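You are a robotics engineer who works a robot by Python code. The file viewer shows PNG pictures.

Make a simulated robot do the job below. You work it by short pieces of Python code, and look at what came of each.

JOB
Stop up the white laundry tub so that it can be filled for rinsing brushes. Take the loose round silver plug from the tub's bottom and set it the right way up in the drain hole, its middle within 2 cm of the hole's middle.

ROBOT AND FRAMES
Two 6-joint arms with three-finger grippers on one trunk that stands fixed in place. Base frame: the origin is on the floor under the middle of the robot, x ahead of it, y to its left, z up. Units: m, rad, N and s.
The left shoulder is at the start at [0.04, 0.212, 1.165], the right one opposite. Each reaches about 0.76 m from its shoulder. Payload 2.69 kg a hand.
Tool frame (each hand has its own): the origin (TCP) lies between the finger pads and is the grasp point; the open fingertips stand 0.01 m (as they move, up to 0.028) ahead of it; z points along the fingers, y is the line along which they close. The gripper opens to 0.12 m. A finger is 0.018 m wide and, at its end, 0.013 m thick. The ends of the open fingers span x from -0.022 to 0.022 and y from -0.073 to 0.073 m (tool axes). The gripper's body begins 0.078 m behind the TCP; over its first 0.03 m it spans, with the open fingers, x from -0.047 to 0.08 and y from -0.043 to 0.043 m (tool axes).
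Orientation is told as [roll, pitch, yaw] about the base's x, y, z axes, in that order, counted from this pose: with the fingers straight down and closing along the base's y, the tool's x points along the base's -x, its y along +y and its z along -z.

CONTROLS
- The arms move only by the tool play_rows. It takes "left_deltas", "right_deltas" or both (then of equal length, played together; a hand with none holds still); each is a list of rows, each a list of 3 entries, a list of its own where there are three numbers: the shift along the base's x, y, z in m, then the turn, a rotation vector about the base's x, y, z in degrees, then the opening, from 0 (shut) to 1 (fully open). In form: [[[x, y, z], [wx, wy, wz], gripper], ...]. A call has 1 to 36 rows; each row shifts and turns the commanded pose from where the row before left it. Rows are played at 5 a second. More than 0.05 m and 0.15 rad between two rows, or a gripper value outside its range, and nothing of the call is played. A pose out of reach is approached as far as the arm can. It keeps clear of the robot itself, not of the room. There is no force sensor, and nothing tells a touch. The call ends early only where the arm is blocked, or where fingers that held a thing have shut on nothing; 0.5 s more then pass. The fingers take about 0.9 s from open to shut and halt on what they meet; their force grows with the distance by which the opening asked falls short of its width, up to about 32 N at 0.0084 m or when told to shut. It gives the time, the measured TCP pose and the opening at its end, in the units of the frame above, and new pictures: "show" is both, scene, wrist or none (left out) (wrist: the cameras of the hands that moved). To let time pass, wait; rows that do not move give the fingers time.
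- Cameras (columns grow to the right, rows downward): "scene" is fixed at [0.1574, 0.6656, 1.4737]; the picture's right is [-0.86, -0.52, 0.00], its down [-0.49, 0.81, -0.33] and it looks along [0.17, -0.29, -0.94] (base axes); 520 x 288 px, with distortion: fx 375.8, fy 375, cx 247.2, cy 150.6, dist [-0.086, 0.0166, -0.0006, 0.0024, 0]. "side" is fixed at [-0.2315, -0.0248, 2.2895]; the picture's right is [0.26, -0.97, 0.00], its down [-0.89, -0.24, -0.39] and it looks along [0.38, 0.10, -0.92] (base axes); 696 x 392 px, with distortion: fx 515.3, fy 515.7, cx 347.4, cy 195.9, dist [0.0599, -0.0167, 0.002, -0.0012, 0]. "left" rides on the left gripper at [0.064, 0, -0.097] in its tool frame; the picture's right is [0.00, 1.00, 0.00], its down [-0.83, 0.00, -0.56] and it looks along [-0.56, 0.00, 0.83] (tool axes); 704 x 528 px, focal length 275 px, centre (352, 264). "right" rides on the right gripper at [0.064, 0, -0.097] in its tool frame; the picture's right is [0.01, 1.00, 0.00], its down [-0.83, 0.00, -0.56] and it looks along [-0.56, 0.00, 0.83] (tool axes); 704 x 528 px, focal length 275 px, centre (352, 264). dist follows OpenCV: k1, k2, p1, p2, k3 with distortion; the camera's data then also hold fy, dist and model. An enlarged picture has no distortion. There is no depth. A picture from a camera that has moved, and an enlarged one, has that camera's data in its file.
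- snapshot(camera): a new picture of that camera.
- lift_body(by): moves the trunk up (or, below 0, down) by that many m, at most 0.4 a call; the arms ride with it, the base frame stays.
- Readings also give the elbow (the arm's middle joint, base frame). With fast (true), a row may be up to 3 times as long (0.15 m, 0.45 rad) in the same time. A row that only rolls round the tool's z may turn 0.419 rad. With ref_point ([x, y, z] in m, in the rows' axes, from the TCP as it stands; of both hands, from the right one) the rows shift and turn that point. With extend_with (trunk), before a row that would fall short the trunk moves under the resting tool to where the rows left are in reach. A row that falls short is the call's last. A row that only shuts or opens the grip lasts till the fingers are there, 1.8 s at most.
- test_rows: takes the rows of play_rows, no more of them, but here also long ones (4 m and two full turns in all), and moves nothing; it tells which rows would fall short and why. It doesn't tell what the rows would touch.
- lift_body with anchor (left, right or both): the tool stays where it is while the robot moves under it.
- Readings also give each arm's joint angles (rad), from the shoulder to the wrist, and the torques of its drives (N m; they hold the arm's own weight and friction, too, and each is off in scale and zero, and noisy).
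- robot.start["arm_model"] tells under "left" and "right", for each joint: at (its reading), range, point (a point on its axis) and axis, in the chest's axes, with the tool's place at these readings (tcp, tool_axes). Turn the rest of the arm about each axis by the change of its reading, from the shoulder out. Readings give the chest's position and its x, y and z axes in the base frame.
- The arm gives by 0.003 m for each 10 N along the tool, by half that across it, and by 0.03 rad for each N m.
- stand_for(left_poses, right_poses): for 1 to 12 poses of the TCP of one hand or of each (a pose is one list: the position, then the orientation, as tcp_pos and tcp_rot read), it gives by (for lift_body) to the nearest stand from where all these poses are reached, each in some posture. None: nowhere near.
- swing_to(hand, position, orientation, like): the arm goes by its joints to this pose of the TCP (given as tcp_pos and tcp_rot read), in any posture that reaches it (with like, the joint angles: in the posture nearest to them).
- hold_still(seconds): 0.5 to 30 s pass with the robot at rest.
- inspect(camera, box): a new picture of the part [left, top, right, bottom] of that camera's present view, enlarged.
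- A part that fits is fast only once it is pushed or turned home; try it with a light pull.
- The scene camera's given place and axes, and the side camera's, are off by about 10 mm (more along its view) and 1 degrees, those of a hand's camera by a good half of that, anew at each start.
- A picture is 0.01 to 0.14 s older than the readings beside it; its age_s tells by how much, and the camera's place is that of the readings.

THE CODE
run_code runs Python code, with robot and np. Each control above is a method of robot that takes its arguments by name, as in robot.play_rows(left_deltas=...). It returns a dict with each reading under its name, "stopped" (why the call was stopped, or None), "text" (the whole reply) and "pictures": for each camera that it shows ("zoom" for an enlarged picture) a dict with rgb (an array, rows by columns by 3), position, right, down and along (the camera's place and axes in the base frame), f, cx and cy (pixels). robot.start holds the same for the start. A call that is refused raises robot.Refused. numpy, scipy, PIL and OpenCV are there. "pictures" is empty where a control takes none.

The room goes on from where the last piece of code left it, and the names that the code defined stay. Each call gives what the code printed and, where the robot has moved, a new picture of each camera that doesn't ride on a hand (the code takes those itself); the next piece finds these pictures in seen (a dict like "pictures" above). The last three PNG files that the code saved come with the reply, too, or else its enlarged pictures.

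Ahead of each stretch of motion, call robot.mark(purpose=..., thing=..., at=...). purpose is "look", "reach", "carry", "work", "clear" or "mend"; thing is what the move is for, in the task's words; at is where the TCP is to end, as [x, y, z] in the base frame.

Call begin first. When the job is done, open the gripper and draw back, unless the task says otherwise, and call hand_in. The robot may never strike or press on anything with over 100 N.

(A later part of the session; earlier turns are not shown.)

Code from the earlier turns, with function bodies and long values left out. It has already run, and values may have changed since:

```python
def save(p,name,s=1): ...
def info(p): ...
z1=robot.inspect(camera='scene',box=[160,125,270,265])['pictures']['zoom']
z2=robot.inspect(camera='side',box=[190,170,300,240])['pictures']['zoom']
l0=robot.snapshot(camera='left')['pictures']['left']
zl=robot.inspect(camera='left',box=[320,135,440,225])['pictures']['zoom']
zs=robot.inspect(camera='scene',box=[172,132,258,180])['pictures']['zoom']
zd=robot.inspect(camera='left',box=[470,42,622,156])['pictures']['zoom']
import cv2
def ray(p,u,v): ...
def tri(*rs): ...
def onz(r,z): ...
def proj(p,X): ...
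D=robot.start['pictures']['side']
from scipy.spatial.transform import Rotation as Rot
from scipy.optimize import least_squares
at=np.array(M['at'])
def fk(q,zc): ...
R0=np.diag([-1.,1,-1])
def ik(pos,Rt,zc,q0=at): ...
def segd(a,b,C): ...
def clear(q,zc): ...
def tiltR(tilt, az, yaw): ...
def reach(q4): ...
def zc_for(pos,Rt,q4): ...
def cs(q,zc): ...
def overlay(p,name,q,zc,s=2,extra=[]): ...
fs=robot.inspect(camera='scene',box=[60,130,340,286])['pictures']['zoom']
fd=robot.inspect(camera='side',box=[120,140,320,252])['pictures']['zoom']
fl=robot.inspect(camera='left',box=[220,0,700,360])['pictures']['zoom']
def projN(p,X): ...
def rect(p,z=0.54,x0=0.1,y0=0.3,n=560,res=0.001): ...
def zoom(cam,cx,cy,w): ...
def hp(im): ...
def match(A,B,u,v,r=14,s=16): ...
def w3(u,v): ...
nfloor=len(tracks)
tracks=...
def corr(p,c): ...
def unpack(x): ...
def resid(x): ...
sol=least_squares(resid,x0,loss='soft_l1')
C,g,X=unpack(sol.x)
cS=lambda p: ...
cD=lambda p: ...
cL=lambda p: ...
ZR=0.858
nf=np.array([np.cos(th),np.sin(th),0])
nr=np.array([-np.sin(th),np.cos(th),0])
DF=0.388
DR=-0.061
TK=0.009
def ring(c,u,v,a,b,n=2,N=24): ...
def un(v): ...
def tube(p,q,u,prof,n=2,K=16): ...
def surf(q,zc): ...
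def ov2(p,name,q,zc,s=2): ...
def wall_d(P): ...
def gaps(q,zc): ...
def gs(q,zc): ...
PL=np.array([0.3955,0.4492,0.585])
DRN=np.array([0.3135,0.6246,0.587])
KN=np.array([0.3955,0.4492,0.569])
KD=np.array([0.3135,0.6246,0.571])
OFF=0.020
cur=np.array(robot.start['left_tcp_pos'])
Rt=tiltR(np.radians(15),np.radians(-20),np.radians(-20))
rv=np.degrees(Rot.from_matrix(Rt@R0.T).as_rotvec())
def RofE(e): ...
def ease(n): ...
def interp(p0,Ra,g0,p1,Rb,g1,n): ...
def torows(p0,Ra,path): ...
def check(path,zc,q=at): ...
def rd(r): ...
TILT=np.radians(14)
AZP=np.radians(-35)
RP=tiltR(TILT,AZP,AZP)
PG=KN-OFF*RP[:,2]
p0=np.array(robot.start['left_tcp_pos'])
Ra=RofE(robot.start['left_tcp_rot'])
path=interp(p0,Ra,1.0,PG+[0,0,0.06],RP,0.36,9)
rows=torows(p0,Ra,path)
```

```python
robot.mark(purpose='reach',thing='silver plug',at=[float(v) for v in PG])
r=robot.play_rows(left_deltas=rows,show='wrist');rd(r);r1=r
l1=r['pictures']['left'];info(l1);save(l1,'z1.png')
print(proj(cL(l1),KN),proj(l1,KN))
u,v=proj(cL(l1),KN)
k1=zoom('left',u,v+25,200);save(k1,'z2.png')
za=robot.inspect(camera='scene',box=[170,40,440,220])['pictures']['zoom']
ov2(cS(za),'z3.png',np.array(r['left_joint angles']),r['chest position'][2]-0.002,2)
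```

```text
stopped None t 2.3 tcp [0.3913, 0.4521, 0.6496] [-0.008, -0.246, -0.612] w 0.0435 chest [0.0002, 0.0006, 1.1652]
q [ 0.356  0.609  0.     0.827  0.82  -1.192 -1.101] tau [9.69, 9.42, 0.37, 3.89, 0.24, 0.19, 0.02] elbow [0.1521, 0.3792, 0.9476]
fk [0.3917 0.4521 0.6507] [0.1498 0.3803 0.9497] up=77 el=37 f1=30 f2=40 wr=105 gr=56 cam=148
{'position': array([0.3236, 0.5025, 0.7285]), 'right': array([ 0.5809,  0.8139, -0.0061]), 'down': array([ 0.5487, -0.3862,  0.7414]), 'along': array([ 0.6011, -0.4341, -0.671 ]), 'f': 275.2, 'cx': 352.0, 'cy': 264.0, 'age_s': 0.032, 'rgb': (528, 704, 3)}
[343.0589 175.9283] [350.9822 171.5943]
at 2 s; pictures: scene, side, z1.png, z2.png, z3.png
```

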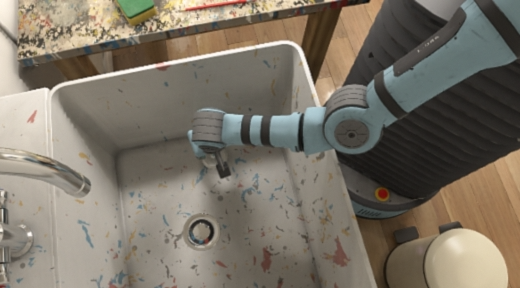

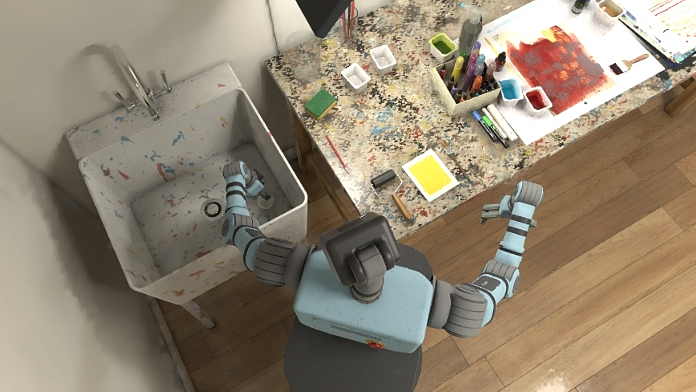

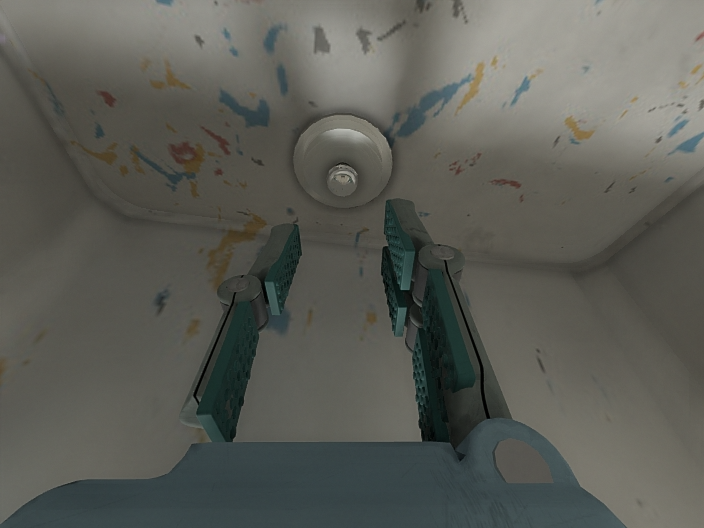

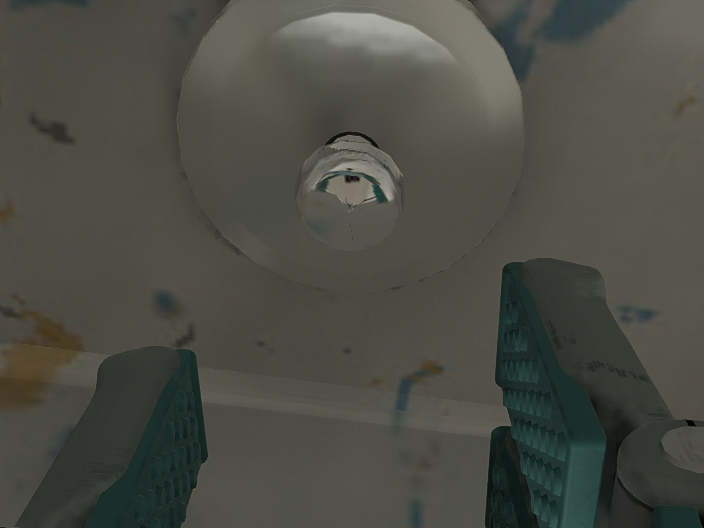

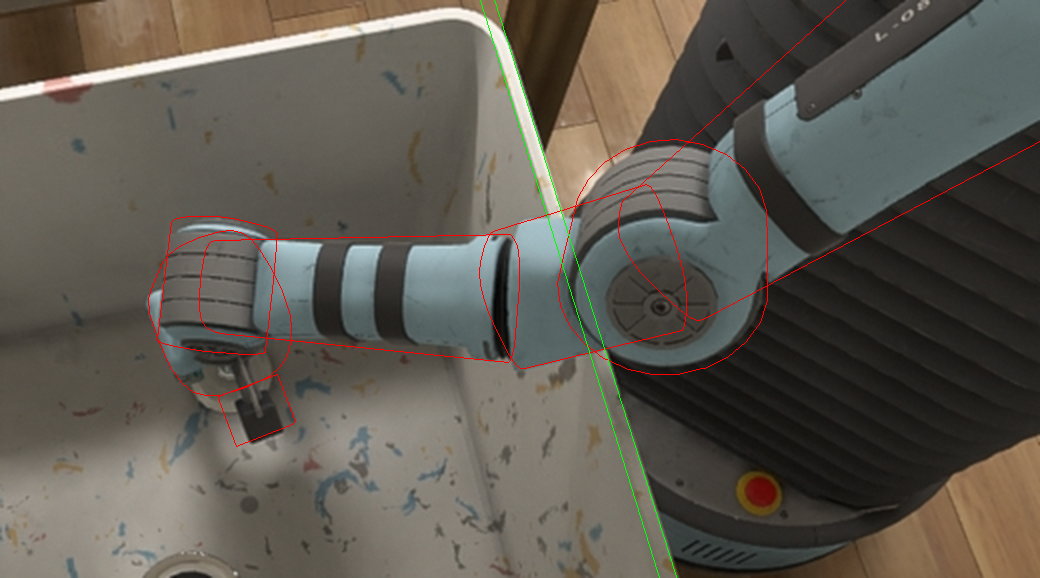

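```python
k2=zoom('left',343,162,140);save(k2,'z1.png')
print('apex',tri(ray(cL(k1),351,207),ray(cL(zl),339,309)))
print('knob c',tri(ray(cL(k1),350,197),ray(cL(zl),339,296)),tri(ray(cL(k1),350,197),ray(cL(zl),339,296),ray(cS(zs),254,135)))
print('dot',tri(ray(cL(k1),165,304),ray(cL(zl),51,297)),tri(ray(cL(k1),52,131),ray(cL(zl),101,82)),tri(ray(cL(k1),262,344),ray(cL(zl),102,395)),tri(ray(cL(k1),346,351),ray(cL(zl),173,453)))
def circ(P):
    A=np.c_[2*P[:,:2],np.ones(len(P))];s=np.linalg.lstsq(A,(P[:,:2]**2).sum(1),rcond=None)[0];rr=np.sqrt(s[2]+s[0]**2+s[1]**2)
    return s[:2].round(4),round(rr,4),np.std(np.linalg.norm(P[:,:2]-s[:2],axis=1)).round(4)
for z in (0.545,0.549,0.553):
    print(z,circ(np.array([onz(ray(cL(k1),u,v),z) for u,v in [(177,120),(524,140),(370,291),(230,0),(472,0),(207,222),(483,240)]])),circ(np.array([onz(ray(cL(zl),u,v),z) for u,v in [(170,265),(497,255),(340,97),(325,423),(228,140),(443,133),(222,387),(438,384)]])))
for z in (0.553,0.556,0.559,0.562): print('stem base',z,circ(np.array([onz(ray(cL(k1),u,v),z) for u,v in [(326,143),(350,131),(378,147)]])))
for z in (0.565,0.569,0.573): print('knob',z,circ(np.array([onz(ray(cL(k1),u,v),z) for u,v in [(296,195),(404,195),(351,250),(313,235),(390,233)]])),circ(np.array([onz(ray(cL(zl),u,v),z) for u,v in [(289,297),(390,295),(338,347),(303,332),(374,332)]])))
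tp=np.array(r1['left_tcp_pos']);Rc=RofE(r1['left_tcp_rot'])
def toolpt(p,u,v,y):
    o,d=ray(cL(p),u,v);o=Rc.T@(o-tp);d=Rc.T@d
    return (o+d*(y-o[1])/d[1]).round(4)
for u,v,y in [(194,351,-.02175),(207,458,-.02175),(503,266,.02175),(497,383,.02175),(492,431,.02175)]: print(toolpt(k1,u,v,y))
```

```text
apex (array([0.3969, 0.4482, 0.5756]), [0.0002, 0.0002])
knob c (array([0.3955, 0.4485, 0.5737]), [0.0004, 0.0004]) (array([0.395 , 0.4491, 0.5734]), [0.0011, 0.0008, 0.0017])
dot (array([0.403 , 0.3903, 0.5518]), [0.0006, 0.0006]) (array([0.3608, 0.4019, 0.552 ]), [0.0008, 0.0008]) (array([0.4245, 0.4004, 0.5514]), [0.0005, 0.0005]) (array([0.4371, 0.4156, 0.5524]), [0.0002, 0.0002])
0.545 (array([0.4003, 0.4446]), np.float64(0.0355), np.float64(0.0005)) (array([0.3987, 0.4497]), np.float64(0.0347), np.float64(0.0002))
0.549 (array([0.3987, 0.446 ]), np.float64(0.0348), np.float64(0.0005)) (array([0.3975, 0.4493]), np.float64(0.0343), np.float64(0.0002))
0.553 (array([0.397 , 0.4474]), np.float64(0.034), np.float64(0.0005)) (array([0.3963, 0.4489]), np.float64(0.0338), np.float64(0.0002))
stem base 0.553 (array([0.3991, 0.4457]), np.float64(0.0059), np.float64(0.0))
stem base 0.556 (array([0.3978, 0.4468]), np.float64(0.0058), np.float64(0.0))
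stem base 0.559 (array([0.3966, 0.4479]), np.float64(0.0057), np.float64(0.0))
stem base 0.562 (array([0.3952, 0.4489]), np.float64(0.0056), np.float64(0.0))
knob 0.565 (array([0.401 , 0.4445]), np.float64(0.0102), np.float64(0.0001)) (array([0.3983, 0.4494]), np.float64(0.0101), np.float64(0.0001))
knob 0.569 (array([0.3991, 0.446 ]), np.float64(0.01), np.float64(0.0001)) (array([0.397, 0.449]), np.float64(0.01), np.float64(0.0001))
knob 0.573 (array([0.3972, 0.4476]), np.float64(0.0097), np.float64(0.0001)) (array([0.3958, 0.4486]), np.float64(0.0099), np.float64(0.0001))
[ 0.0029 -0.0217  0.0328]
[-0.0156 -0.0217  0.0327]
[0.0192 0.0217 0.0236]
[0.0032 0.0217 0.0216]
[-0.0055  0.0217  0.0234]
at 2 s; pictures: z1.png
```

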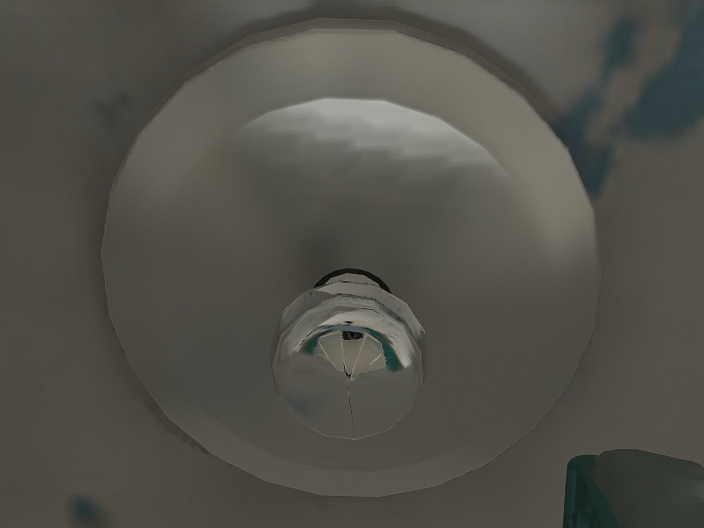

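```python
f1=robot.inspect(camera='left',box=[60,0,460,300])['pictures']['zoom'];f2=robot.inspect(camera='left',box=[304,0,704,300])['pictures']['zoom']
def rect2(p): return rect(p,0.549)
def w4(u,v): return np.array([0.1+u*.001,0.3+v*.001,0.549])
views=[('l',fl),('s',fs),('d',fd),('l',f1),('l',f2)]
HH=[hp(rect2(corr(p,C[k]))) for k,p in views]
gray=(HH[0].mean(2)*128).astype(np.float32)
Xg,Yg=np.meshgrid(0.1+.001*np.arange(560),0.3+.001*np.arange(560))
sg=Xg*nf[0]+Yg*nf[1];lg=Xg*nr[0]+Yg*nr[1]
mask=((sg>0.45)&(sg<0.81)&(lg>0.0)&(np.hypot(Xg-.396,Yg-.449)>0.055)&(np.hypot(Xg-.3135,Yg-.6246)>0.062)&(Xg>0.26)).astype(np.uint8)
pts=cv2.goodFeaturesToTrack(gray,70,0.002,18,mask=mask)[:,0].astype(int)
new=[]
for u,v in pts:
    ob=[('l',fl,proj(cL(fl),w4(u,v)))];has=False
    for i in range(1,5):
        m=match(HH[0],HH[i],u,v,12,7)
        if m: k,p=views[i];ob.append((k,p,proj(corr(p,C[k]),w4(*m))));has|=i>2
    if has: new.append(ob)
print(len(new))
tracks=tracks[:nfloor+3]+new
resid0=resid
fobs=[(194,351,.009,-.02175),(207,458,-.009,-.02175),(503,266,.022,.02175),(497,383,.004,.02175),(492,431,-.004,.02175)]
def resid2(x):
    r=resid0(x[1:]);c=x[13:19];p=corr(k1,c)
    e=[(proj(p,tp+Rc@np.array([xx,y,x[0]]))-[u,v])/p['f']/np.array([0.004,0.012]) for u,v,xx,y in fobs]
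    return np.r_[r,np.ravel(e),(x[0]-0.026)/0.002]
X0=np.array([tri(*[ray(corr(p,C[k]),*uv) for k,p,uv in t])[0] for t in tracks])
sol2=least_squares(resid2,np.r_[0.026,sol.x[:25],X0.ravel()],loss='soft_l1',max_nfev=25)
C2,g2,X2=unpack(sol2.x[1:]);print(sol2.x[0],C2,g2,sol2.cost,len(sol2.fun));print(X2[:,2]);print(sol2.fun[-11:])
cL2=lambda p:corr(p,C2['l'])
print('apex',tri(ray(cL2(k2),349,377),ray(cL2(zl),339,309)))
for z in (0.549,0.553,0.557):
    print(z,circ(np.array([onz(ray(cL2(k2),u,v),z) for u,v in [(102,252),(599,275),(380,497),(318,29),(160,105),(540,112),(160,418),(530,430)]])),circ(np.array([onz(ray(cL2(zl),u,v),z) for u,v in [(170,265),(497,255),(340,97),(325,423),(228,140),(443,133),(222,387),(438,384)]])))
for z in (0.556,0.559,0.562): print('stem base',z,circ(np.array([onz(ray(cL2(k2),u,v),z) for u,v in [(314,287),(350,268),(391,292)]])))
for z in (0.569,0.573,0.576): print('knob',z,circ(np.array([onz(ray(cL2(k1),u,v),z) for u,v in [(296,195),(404,195),(351,250),(313,235),(390,233)]])))
print('drain out',tri(ray(cL2(zd),353,267),ray(corr(z1,C2['s']),233,219),ray(corr(z2,C2['d']),168,219)))
```

```text
20
0.025965759690517693 {'s': array([-0.0027,  0.0012,  0.0061,  0.001 , -0.0032, -0.027 ]), 'd': array([-0.0037, -0.0052, -0.0097,  0.0018,  0.0024, -0.0026]), 'l': array([ 0.0039, -0.0044, -0.0055, -0.0038,  0.0019, -0.0002])} [ 0.0457  0.0346  0.8599  0.7858  0.387  -0.06    0.0079] 27.70317756213629 337
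[0.549  0.549  0.5483 0.549  0.5486 0.5478 0.5501 0.5496 0.5485 0.5498 0.5492 0.5492 0.5494 0.5491 0.5497 0.5496 0.5545 0.5563 0.5492 0.5495 0.5491
 0.5484 0.5494 0.5489 0.5493 0.5512 0.55   0.8037 0.8594 0.8598 0.5474 0.5481 0.5476 0.5477 0.549  0.5476 0.5477 0.5482 0.5488 0.5492 0.5475 0.5476
 0.5472 0.5484 0.5472 0.5498 0.548  0.5475 0.5472 0.5473]
[-0.3674 -0.0878 -0.2106 -0.0515  0.4693 -0.4896 -0.0639 -0.2779  0.3942 -0.2981 -0.0171]
apex (array([0.3963, 0.4476, 0.5719]), [0.0007, 0.0007])
0.549 (array([0.3963, 0.4463]), np.float64(0.0348), np.float64(0.0003)) (array([0.3963, 0.4484]), np.float64(0.0345), np.float64(0.0002))
0.553 (array([0.3946, 0.4477]), np.float64(0.0341), np.float64(0.0003)) (array([0.395 , 0.4481]), np.float64(0.0341), np.float64(0.0002))
0.557 (array([0.3929, 0.4491]), np.float64(0.0333), np.float64(0.0003)) (array([0.3938, 0.4477]), np.float64(0.0337), np.float64(0.0002))
stem base 0.556 (array([0.3951, 0.4478]), np.float64(0.0059), np.float64(0.0))
stem base 0.559 (array([0.3937, 0.4488]), np.float64(0.0058), np.float64(0.0))
stem base 0.562 (array([0.3925, 0.4499]), np.float64(0.0057), np.float64(0.0))
knob 0.569 (array([0.3962, 0.4469]), np.float64(0.0101), np.float64(0.0001))
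knob 0.573 (array([0.3943, 0.4485]), np.float64(0.0098), np.float64(0.0001))
knob 0.576 (array([0.3929, 0.4497]), np.float64(0.0096), np.float64(0.0001))
drain out (array([0.3112, 0.6234, 0.5511]), [0.0014, 0.0009, 0.0006])
at 2 s; pictures: 064_zoom.png, 065_zoom.png
```

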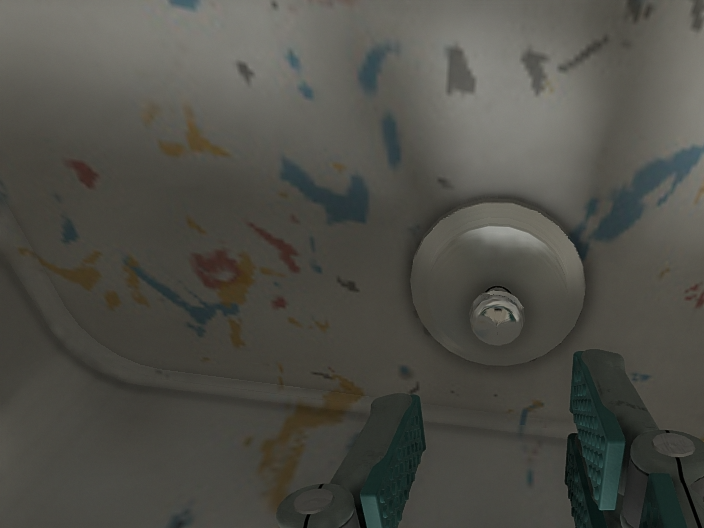

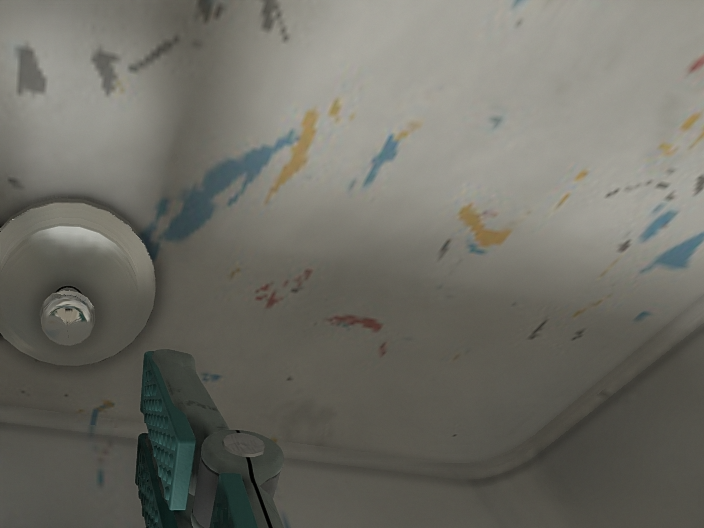

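```python
C=C2;ZR=0.860;DF=0.387;DR=-0.060
KN=np.array([0.3948,0.4478,0.570]);PG=KN-0.0195*RP[:,2];print(PG)
qn=np.array(r1['left_joint angles']);off=fk(qn,1.1652)[2]-tp
zc_need=zc_for(PG+off,RP,0.32);dz=1.1652-zc_need;print(off,zc_need,dz)
path=interp(tp,RP,0.36,PG+[0,0,dz],RP,0.36,4)
check([(p+off,R,g) for p,R,g in path],1.1652,qn)
r=robot.play_rows(left_deltas=torows(tp,RP,path),show='wrist');rd(r);r2=r
l2=r['pictures']['left'];save(l2,'z1.png');print(proj(cL(l2),KN))
print('after trunk',gs(np.array(r['left_joint angles']),r['chest position'][2]-(r['left_tcp_pos'][2]-PG[2])))
k3=zoom('left',343,200,200);save(k3,'z2.png');print(proj(cL(k3),KN))
```

```text
[0.3909 0.4505 0.5889]
[ 0.0004 -0.      0.0011] 1.1480733028465053 0.017126697153494685
[0.392 0.452 0.643] 0.79 0.0 up=75 el=33 f1=25 f2=36 wr=103 gr=54 cam=146
[0.392 0.451 0.629] 0.67 0.0 up=74 el=35 f1=24 f2=35 wr=102 gr=53 cam=144
[0.391 0.451 0.614] 0.49 0.0 up=76 el=41 f1=27 f2=37 wr=101 gr=51 cam=143
[0.391 0.45  0.607] 0.32 0.0 up=82 el=51 f1=35 f2=42 wr=101 gr=50 cam=142
stopped None t 3.7 tcp [0.3921, 0.4511, 0.6066] [-0.004, -0.245, -0.611] w 0.0435 chest [0.0002, 0.0005, 1.1652]
q [ 0.592  0.532  0.     0.265  0.817 -0.937 -1.403] tau [11.52, 8.07, 0.41, 3.54, 0.24, 0.03, 0.01] elbow [0.2046, 0.3608, 0.97]
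fk [0.3917 0.4504 0.6075] [0.204  0.3613 0.9712] up=85 el=55 f1=39 f2=44 wr=101 gr=50 cam=142
[346.3572 223.2934]
after trunk up=68 el=38 f1=27 f2=39 wr=99 gr=49 cam=141
[363.8393 346.0282]
at 4 s; pictures: scene, side, z1.png, z2.png
```

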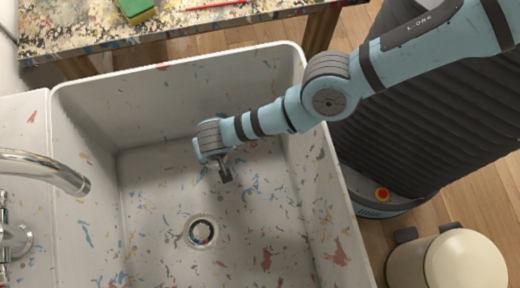

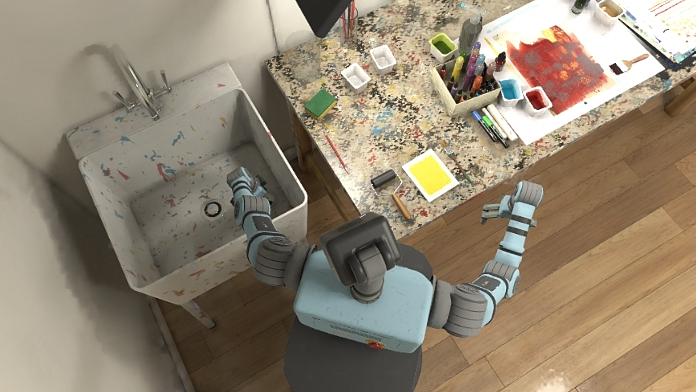

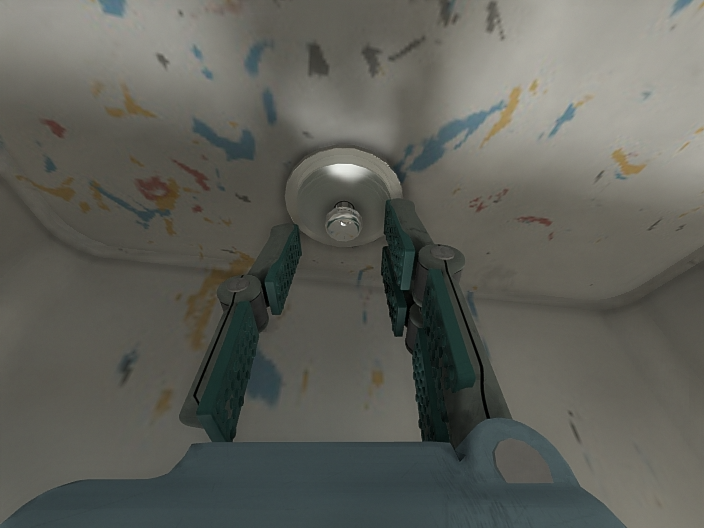

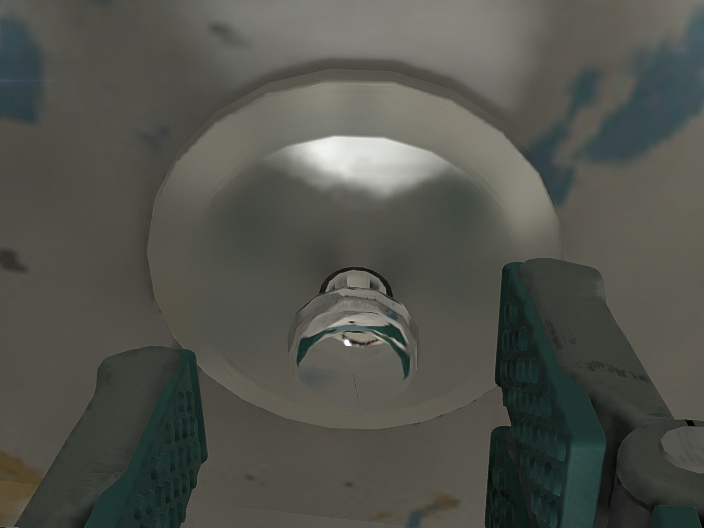

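```python
r=robot.lift_body(by=-0.0175);rd(r);r3=r
if abs(r['left_tcp_pos'][2]-PG[2])<0.003 and np.linalg.norm(np.array(r['left_tcp_pos'][:2])-PG[:2])<0.004:
    r=robot.play_rows(left_deltas=[[[0,0,0],[0,0,0],0.0]],show='wrist');rd(r);r3=r
l3=robot.snapshot(camera='left')['pictures']['left'];save(l3,'z1.png')
k4=zoom('left',343,220,200);save(k4,'z2.png');print(proj(cL(k4),KN))
```

```text
stopped None t 4.6 tcp [0.3912, 0.4502, 0.5891] [-0.004, -0.245, -0.611] w 0.043 chest [-0.0001, -0.0007, 1.1474]
q [ 0.579  0.532  0.     0.291  0.812 -0.948 -1.386] tau [9.92, 8.24, 0.48, 2.91, 0.16, 0.19, -0.02] elbow [0.1994, 0.3608, 0.9522]
fk [0.3913 0.4499 0.5897] [0.2015 0.3613 0.9513] up=66 el=35 f1=25 f2=38 wr=99 gr=49 cam=140
stopped None t 5.2 tcp [0.3916, 0.4507, 0.589] [0.0, -0.245, -0.614] w 0.0208 chest [-0.0001, -0.0006, 1.1475]
q [ 0.583  0.532  0.     0.284  0.812 -0.941 -1.391] tau [8.79, 8.06, 0.59, 2.57, 0.14, -0.21, -0.01] elbow [0.2012, 0.3616, 0.9548]
fk [0.3921 0.4508 0.5899] [0.2022 0.3613 0.952 ] up=67 el=36 f1=26 f2=38 wr=99 gr=49 cam=140
[351.0552 357.0318]
at 5 s; pictures: scene, side, z1.png, z2.png
```

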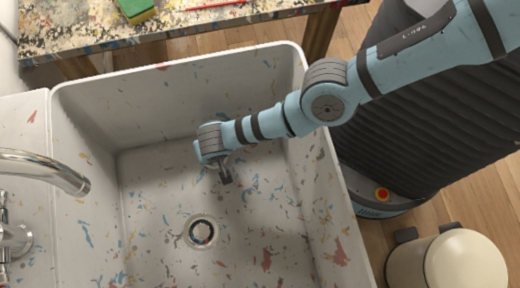

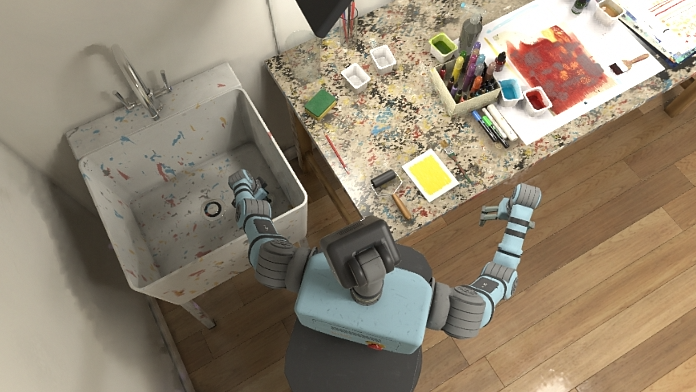

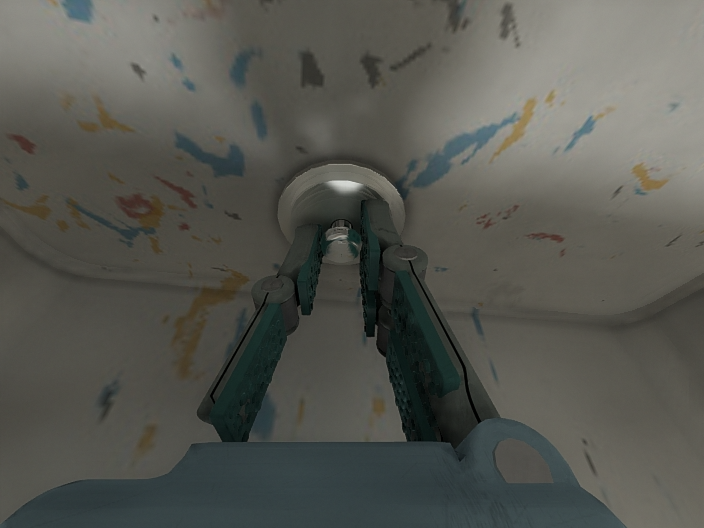

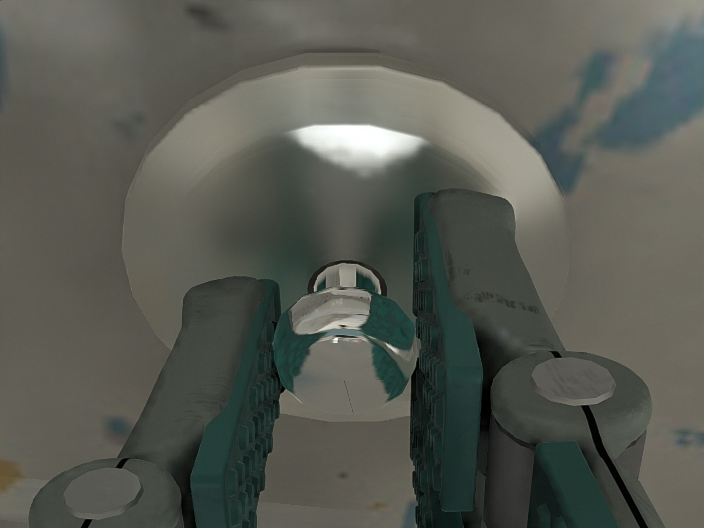

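```python
q3=np.array(r3['left_joint angles']);tp3=np.array(r3['left_tcp_pos']);off=np.array([0.0004,0,0.001])
AZD=np.radians(48);RD=tiltR(TILT,AZD,AZD)
KD=np.array([0.312,0.6238,0.572]);PD=KD-0.0195*RD[:,2]
zcd=zc_for(PD+off,RD,0.32);qd,e=ik(PD+off,RD,zcd,q3+[0,0,0,.2,0,0,0]);print(PD,zcd,qd,gs(qd,zcd))
def carry(lift,n=13,pw=1.0,extra=0.0):
    zc=1.1475+lift;a=PG+[0,0,lift];b=PD+[0,0,zc-zcd+extra];out=[]
    for s in ease(n):
        p=a+(b-a)*s
        if lift==0: p[2]=a[2]+(b[2]-a[2])*s**0.45
        az=AZP+(AZD-AZP)*s**pw
        out.append((p,tiltR(TILT,az,az),0.0))
    return zc,a,out
for lift,pw in ((0,1.5),(0.025,1),(0.035,1)):
    zc,a,path=carry(lift,pw=pw);print(lift,pw);check([(p+off,R,g) for p,R,g in path],zc,q3+[0,0,0,.2,0,0,0])
```

```text
[0.3088 0.6203 0.5909] 1.1143286847611196 [ 0.4486  0.7699  0.      0.3195  0.7998 -0.8283 -0.0165] up=49 el=21 f1=25 f2=50 wr=172 gr=174 cam=138
0 1.5
[0.388 0.456 0.598] 0.49 0.0 up=60 el=24 f1=16 f2=34 wr=106 gr=56 cam=147
[0.383 0.468 0.603] 0.53 0.0 up=60 el=23 f1=17 f2=35 wr=118 gr=68 cam=149
[0.375 0.483 0.607] 0.56 0.0 up=61 el=24 f1=18 f2=36 wr=133 gr=83 cam=148
[0.368 0.498 0.61 ] 0.58 0.0 up=62 el=25 f1=19 f2=37 wr=148 gr=98 cam=145
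[0.361 0.513 0.612] 0.59 0.0 up=64 el=26 f1=20 f2=37 wr=161 gr=112 cam=141
[0.354 0.528 0.615] 0.61 0.0 up=65 el=28 f1=21 f2=37 wr=162 gr=126 cam=136
[0.347 0.543 0.617] 0.61 0.0 up=67 el=30 f1=23 f2=37 wr=162 gr=140 cam=132
[0.339 0.558 0.619] 0.61 0.0 up=68 el=32 f1=25 f2=38 wr=162 gr=154 cam=129
[0.332 0.573 0.62 ] 0.59 0.0 up=70 el=34 f1=27 f2=39 wr=164 gr=163 cam=128
[0.325 0.588 0.622] 0.56 0.0 up=71 el=37 f1=31 f2=42 wr=166 gr=166 cam=129
[0.318 0.602 0.623] 0.5 0.0 up=73 el=41 f1=36 f2=46 wr=170 gr=170 cam=133
[0.312 0.614 0.625] 0.41 0.0 up=77 el=48 f1=43 f2=53 wr=173 gr=175 cam=138
[0.309 0.62  0.625] 0.32 0.0 up=82 el=54 f1=49 f2=58 wr=174 gr=177 cam=140
0.025 1
[0.388 0.456 0.616] 0.4 0.0 up=85 el=52 f1=35 f2=41 wr=107 gr=57 cam=145
[0.383 0.468 0.619] 0.49 0.0 up=83 el=47 f1=31 f2=38 wr=118 gr=68 cam=141
[0.375 0.483 0.622] 0.55 0.0 up=82 el=45 f1=29 f2=36 wr=132 gr=82 cam=134
[0.368 0.498 0.625] 0.6 0.0 up=83 el=45 f1=28 f2=36 wr=145 gr=96 cam=129
[0.361 0.513 0.628] 0.63 0.0 up=84 el=46 f1=29 f2=36 wr=152 gr=111 cam=125
[0.354 0.528 0.631] 0.64 0.0 up=86 el=47 f1=31 f2=38 wr=153 gr=125 cam=123
[0.347 0.543 0.634] 0.64 0.0 up=87 el=49 f1=34 f2=40 wr=154 gr=140 cam=122
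[0.339 0.558 0.637] 0.63 0.0 up=89 el=52 f1=37 f2=43 wr=157 gr=154 cam=122
[0.332 0.573 0.64 ] 0.61 0.0 up=91 el=56 f1=41 f2=48 wr=160 gr=162 cam=125
[0.325 0.588 0.643] 0.57 0.0 up=94 el=60 f1=47 f2=53 wr=165 gr=166 cam=129
[0.318 0.602 0.646] 0.5 0.0 up=97 el=65 f1=54 f2=60 wr=171 gr=172 cam=135
[0.312 0.614 0.649] 0.4 0.0 up=102 el=73 f1=62 f2=68 wr=175 gr=177 cam=141
[0.309 0.62  0.65 ] 0.32 0.0 up=107 el=79 f1=68 f2=74 wr=176 gr=179 cam=142
0.035 1
[0.388 0.456 0.626] 0.4 0.0 up=95 el=62 f1=42 f2=47 wr=108 gr=58 cam=146
[0.383 0.468 0.629] 0.49 0.0 up=92 el=57 f1=38 f2=44 wr=119 gr=69 cam=141
[0.375 0.483 0.632] 0.55 0.0 up=92 el=55 f1=36 f2=42 wr=133 gr=83 cam=135
[0.368 0.498 0.635] 0.6 0.0 up=92 el=54 f1=36 f2=42 wr=145 gr=97 cam=130
[0.361 0.513 0.638] 0.63 0.0 up=93 el=56 f1=37 f2=43 wr=153 gr=111 cam=126
[0.354 0.528 0.641] 0.64 0.0 up=95 el=57 f1=39 f2=45 wr=154 gr=126 cam=124
[0.347 0.543 0.644] 0.64 0.0 up=97 el=59 f1=42 f2=47 wr=155 gr=140 cam=123
[0.339 0.558 0.647] 0.63 0.0 up=99 el=62 f1=45 f2=51 wr=158 gr=155 cam=123
[0.332 0.573 0.65 ] 0.61 0.0 up=101 el=66 f1=50 f2=55 wr=161 gr=162 cam=126
[0.325 0.588 0.653] 0.57 0.0 up=103 el=70 f1=55 f2=61 wr=165 gr=167 cam=130
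[0.318 0.602 0.656] 0.5 0.0 up=107 el=75 f1=62 f2=67 wr=171 gr=172 cam=136
[0.312 0.614 0.659] 0.4 0.0 up=112 el=83 f1=70 f2=75 wr=176 gr=177 cam=142
[0.309 0.62  0.66 ] 0.32 0.0 up=117 el=89 f1=76 f2=81 wr=177 gr=179 cam=143
at 5 s; pictures: none, as the robot has not moved
```

```python
robot.mark(purpose='carry',thing='silver plug to the drain hole',at=[float(v) for v in PD])
r=robot.lift_body(by=0.025);rd(r)
if r['stopped'] is None and r['left_grip_width']>0.015:
    zc,a,path=carry(0.025,n=14)
    rows=torows(a,RP,path)
    print(max(np.linalg.norm(x[1]) for x in rows))
    r=robot.play_rows(left_deltas=rows,show='wrist');rd(r)
r4=r
l4=robot.snapshot(camera='left')['pictures']['left'];save(l4,'z1.png')
k5=zoom('left',343,190,240);save(k5,'z2.png')
za=robot.inspect(camera='scene',box=[150,108,420,288])['pictures']['zoom']
ov2(cS(za),'z3.png',np.array(r['left_joint angles']),r['chest position'][2]-0.001,2)
```

```text
stopped None t 6.2 tcp [0.3919, 0.4493, 0.6142] [0.0, -0.243, -0.614] w 0.0208 chest [0.0007, -0.0007, 1.1732]
q [ 0.576  0.531  0.     0.295  0.81  -0.944 -1.384] tau [10.83, 9.03, 0.35, 3.4, 0.24, 0.0, 0.0] elbow [0.2002, 0.3629, 0.9743]
fk [0.3915 0.4502 0.6149] [0.2009 0.361  0.9765] up=91 el=61 f1=42 f2=47 wr=101 gr=51 cam=142
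6.6935483870967944
stopped None t 9.3 tcp [0.3103, 0.6186, 0.6477] [-0.001, -0.245, 0.835] w 0.0208 chest [0.0006, -0.0007, 1.1732]
q [ 0.489  0.764  0.     0.251  0.803 -0.803 -0.061] tau [9.01, 12.13, -0.09, 2.91, 0.16, 0.28, -0.12] elbow [0.165, 0.4161, 0.9995]
fk [0.3095 0.6195 0.6491] [0.1639 0.4154 0.9995] up=111 el=83 f1=72 f2=77 wr=175 gr=179 cam=142
at 9 s; pictures: scene, side, z1.png, z2.png, z3.png
```

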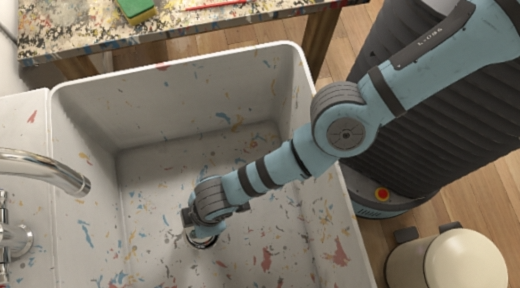

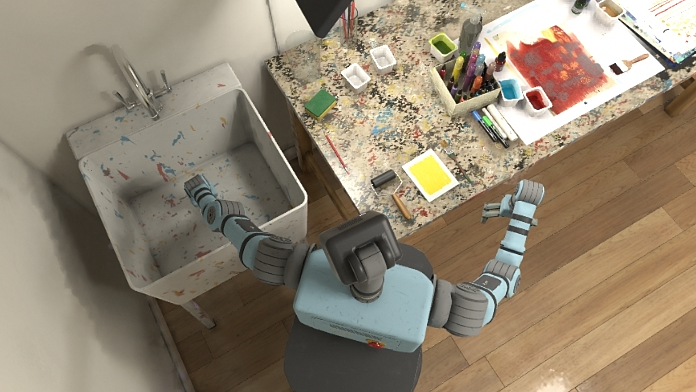

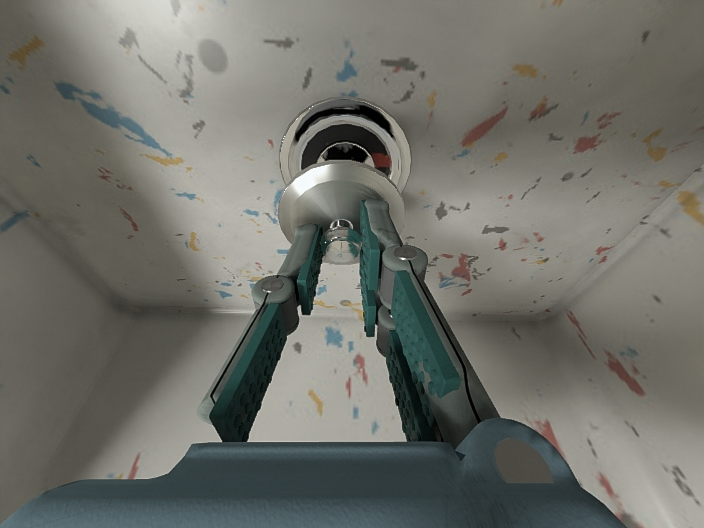

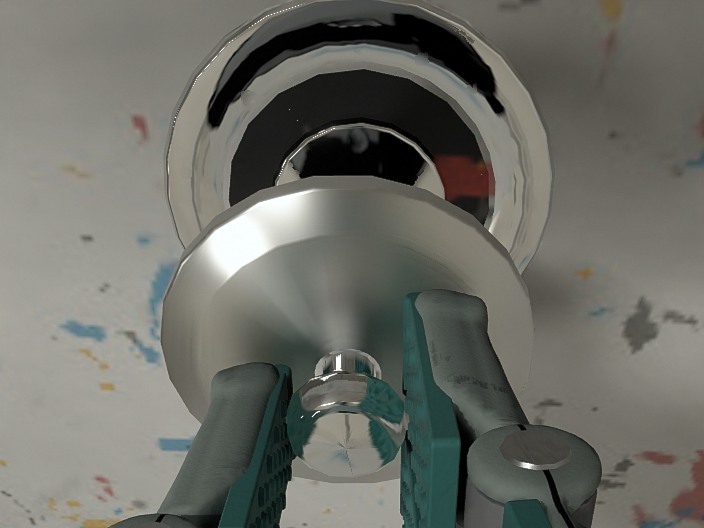

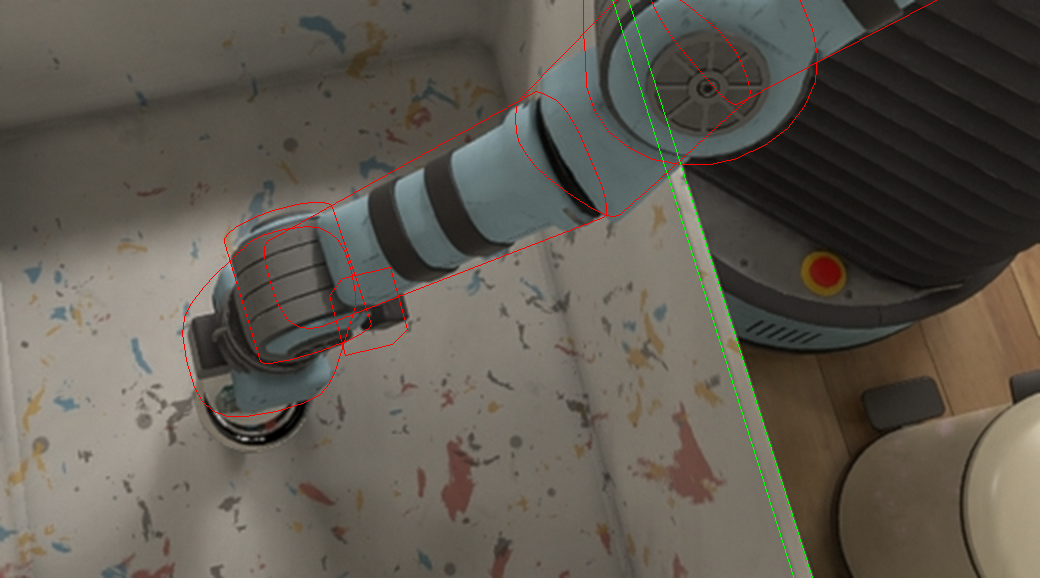

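```python
k6=zoom('left',345,145,160);save(k6,'z1.png')
def cz(p,pts,z): return circ(np.array([onz(ray(cL(p),u,v),z) for u,v in pts]))
for z in (0.545,0.548,0.551,0.554):
    print(z,'outer',cz(k5,[(164,165),(552,178),(183,246),(524,272),(200,62),(520,75),(275,2),(440,3)],z),cz(zd,[(138,350),(566,170),(430,36),(265,497),(240,128),(480,400),(175,455),(530,75)],z))
    print('   dark',cz(k5,[(229,185),(491,190),(360,70),(262,108),(460,112),(310,76),(415,80)],z),cz(zd,[(207,335),(493,205),(405,123),(295,432),(275,183),(430,365)],z))
    print('   inner',cz(k5,[(275,184),(445,196),(360,123),(305,140),(420,145)],z),cz(zd,[(258,315),(449,240),(385,181),(320,386),(305,215),(410,340)],z))
tp4=np.array(r4['left_tcp_pos']);dzz=tp4[2]-tp3[2]
print('plug',cz(k5,[(161,330),(535,335),(350,188),(350,483),(205,238),(497,243),(190,415)],0.552+dzz),'at pick',cz(k4,[(122,240),(570,240),(345,66),(345,421),(175,125),(520,125),(165,345)],0.552))
print('dot',tri(ray(cL(l4),213,55),ray(cL(l0),455,111)),tri(ray(cL(k5),140,128),ray(cL(zd),117,397)),tri(ray(cL(k5),585,273),ray(cL(zd),640,128)))
print(gs(np.array(r4['left_joint angles']),r4['chest position'][2]-0.057))
```

```text
0.545 outer (array([0.3157, 0.6251]), np.float64(0.0467), np.float64(0.0003)) (array([0.3144, 0.6272]), np.float64(0.0468), np.float64(0.0006))
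   dark (array([0.3159, 0.6258]), np.float64(0.0318), np.float64(0.0001)) (array([0.314 , 0.6269]), np.float64(0.0312), np.float64(0.0001))
   inner (array([0.3166, 0.6263]), np.float64(0.021), np.float64(0.0001)) (array([0.3141, 0.6281]), np.float64(0.021), np.float64(0.0003))
0.548 outer (array([0.3145, 0.624 ]), np.float64(0.046), np.float64(0.0003)) (array([0.3142, 0.6254]), np.float64(0.0464), np.float64(0.0006))
   dark (array([0.3147, 0.6246]), np.float64(0.0313), np.float64(0.0002)) (array([0.3138, 0.625 ]), np.float64(0.031), np.float64(0.0001))
   inner (array([0.3155, 0.6251]), np.float64(0.0207), np.float64(0.0001)) (array([0.3139, 0.6262]), np.float64(0.0208), np.float64(0.0003))
0.551 outer (array([0.3134, 0.6228]), np.float64(0.0452), np.float64(0.0003)) (array([0.314 , 0.6235]), np.float64(0.046), np.float64(0.0006))
   dark (array([0.3135, 0.6234]), np.float64(0.0308), np.float64(0.0002)) (array([0.3136, 0.6232]), np.float64(0.0307), np.float64(0.0001))
   inner (array([0.3142, 0.6239]), np.float64(0.0203), np.float64(0.0001)) (array([0.3138, 0.6244]), np.float64(0.0207), np.float64(0.0003))
0.554 outer (array([0.3122, 0.6216]), np.float64(0.0444), np.float64(0.0003)) (array([0.3138, 0.6217]), np.float64(0.0455), np.float64(0.0006))
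   dark (array([0.3124, 0.6223]), np.float64(0.0303), np.float64(0.0001)) (array([0.3134, 0.6214]), np.float64(0.0304), np.float64(0.0001))
   inner (array([0.3131, 0.6227]), np.float64(0.02), np.float64(0.0001)) (array([0.3135, 0.6225]), np.float64(0.0205), np.float64(0.0003))
plug (array([0.313, 0.621]), np.float64(0.0342), np.float64(0.0003)) at pick (array([0.394 , 0.4475]), np.float64(0.0341), np.float64(0.0003))
dot (array([0.3207, 0.5296, 0.5493]), [0.0004, 0.0004]) (array([0.3368, 0.5774, 0.5505]), [0.0003, 0.0003]) (array([0.284 , 0.6746, 0.5521]), [0.0001, 0.0001])
up=54 el=27 f1=31 f2=51 wr=170 gr=174 cam=137
at 9 s; pictures: z1.png
```

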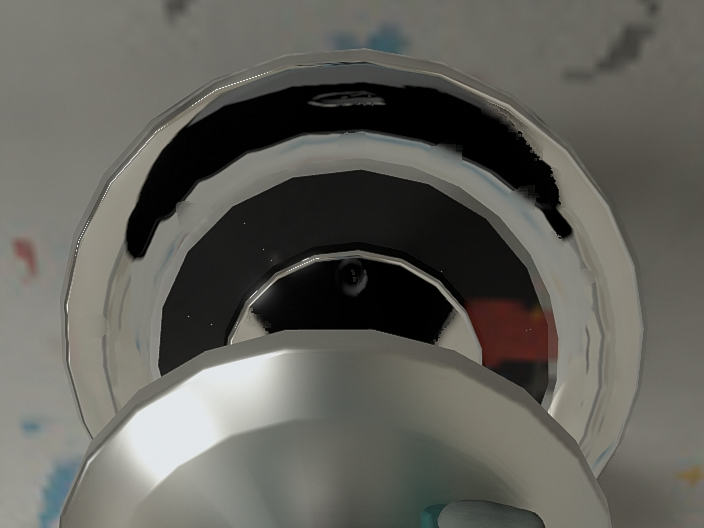

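```python
r=robot.play_rows(left_deltas=[[[0.0012,0.0022,0.0033],[0,0,0],0.0]]);rd(r)
dn=r['left_tcp_pos'][2]-0.5912
gp=gaps(np.array(r['left_joint angles']),r['chest position'][2]-dn);print(dn,gp)
if min(gp.values())>0.015:
    r=robot.lift_body(by=-float(dn));rd(r)
r5=r
l5=robot.snapshot(camera='left')['pictures']['left'];save(l5,'z1.png')
k7=zoom('left',343,220,200);save(k7,'z2.png')
```

```text
stopped None t 9.7 tcp [0.3122, 0.6219, 0.6522] [0.001, -0.245, 0.833] w 0.0208 chest [0.0005, -0.0007, 1.1732]
q [ 0.485  0.77   0.     0.272  0.794 -0.82  -0.049] tau [8.0, 12.6, 0.29, 2.99, 0.09, 0.39, -0.03] elbow [0.1626, 0.4161, 0.9981]
fk [0.3108 0.6216 0.6529] [0.1627 0.4166 1.0001] up=111 el=84 f1=73 f2=79 wr=178 gr=181 cam=145
0.061000000000000054 {'up': np.float64(0.05014963757837276), 'el': np.float64(0.02401888372295409), 'f1': np.float64(0.029310241029560098), 'f2': np.float64(0.052610530840491276), 'wr': np.float64(0.1731872187144171), 'gr': np.float64(0.17654748163366069), 'cam': np.float64(0.13979719750440006)}
stopped None t 11.0 tcp [0.3114, 0.6215, 0.5929] [0.001, -0.246, 0.833] w 0.0208 chest [0.0003, -0.0004, 1.1111]
q [ 0.513  0.77   0.     0.229  0.794 -0.805 -0.077] tau [8.04, 11.78, 0.07, 2.94, 0.07, 0.4, -0.06] elbow [0.1705, 0.4142, 0.9415]
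fk [0.3112 0.6229 0.5917] [0.1675 0.4166 0.9415] up=52 el=27 f1=33 f2=54 wr=173 gr=177 cam=141
at 11 s; pictures: scene, side, z1.png, z2.png
```

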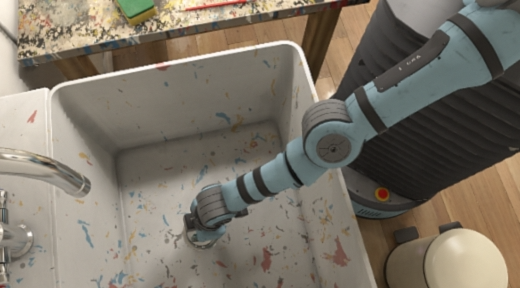

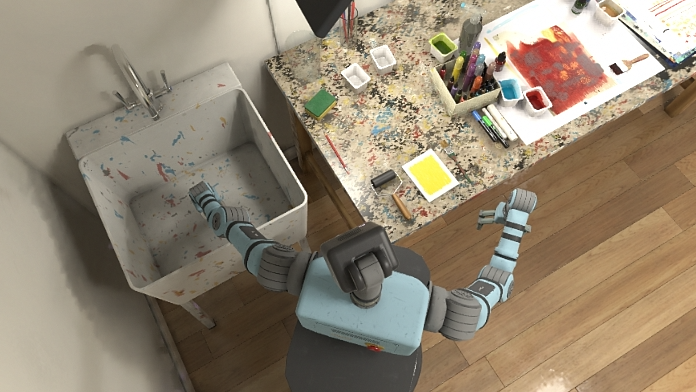

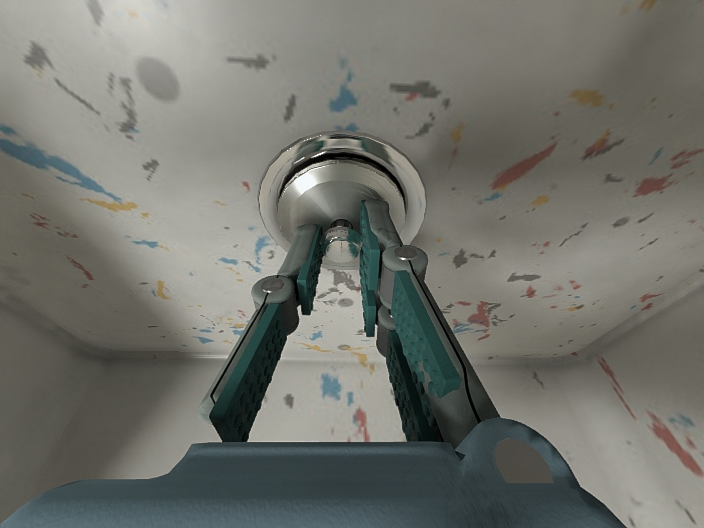

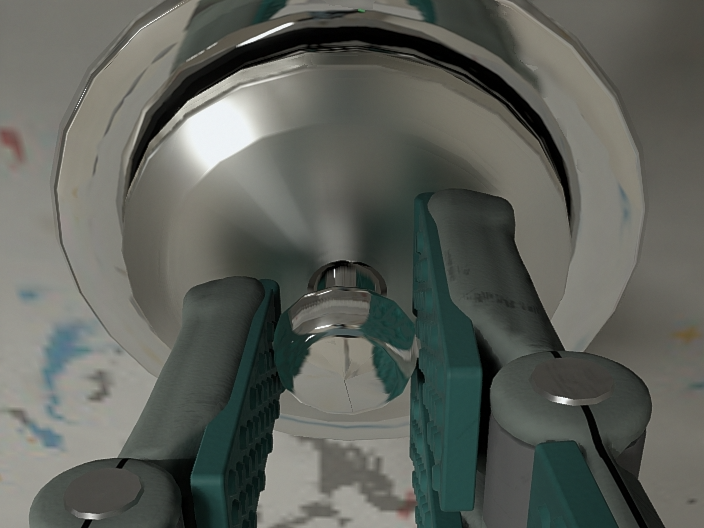

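```python
r=robot.lift_body(by=-0.003);rd(r);r6=r
l6=robot.snapshot(camera='left')['pictures']['left'];save(l6,'z1.png')
k8=zoom('left',343,220,200);save(k8,'z2.png')
```

```text
stopped None t 11.8 tcp [0.3112, 0.6222, 0.5896] [0.002, -0.243, 0.831] w 0.0208 chest [-0.0009, -0.0003, 1.1088]
q [ 0.513  0.77   0.     0.232  0.794 -0.808 -0.075] tau [7.54, 11.81, 0.44, 2.51, 0.07, 0.52, -0.05] elbow [0.1685, 0.4159, 0.9388]
fk [0.3119 0.6225 0.5898] [0.1675 0.4166 0.9392] up=50 el=24 f1=31 f2=54 wr=173 gr=177 cam=141
at 12 s; pictures: scene, side, z1.png, z2.png
```

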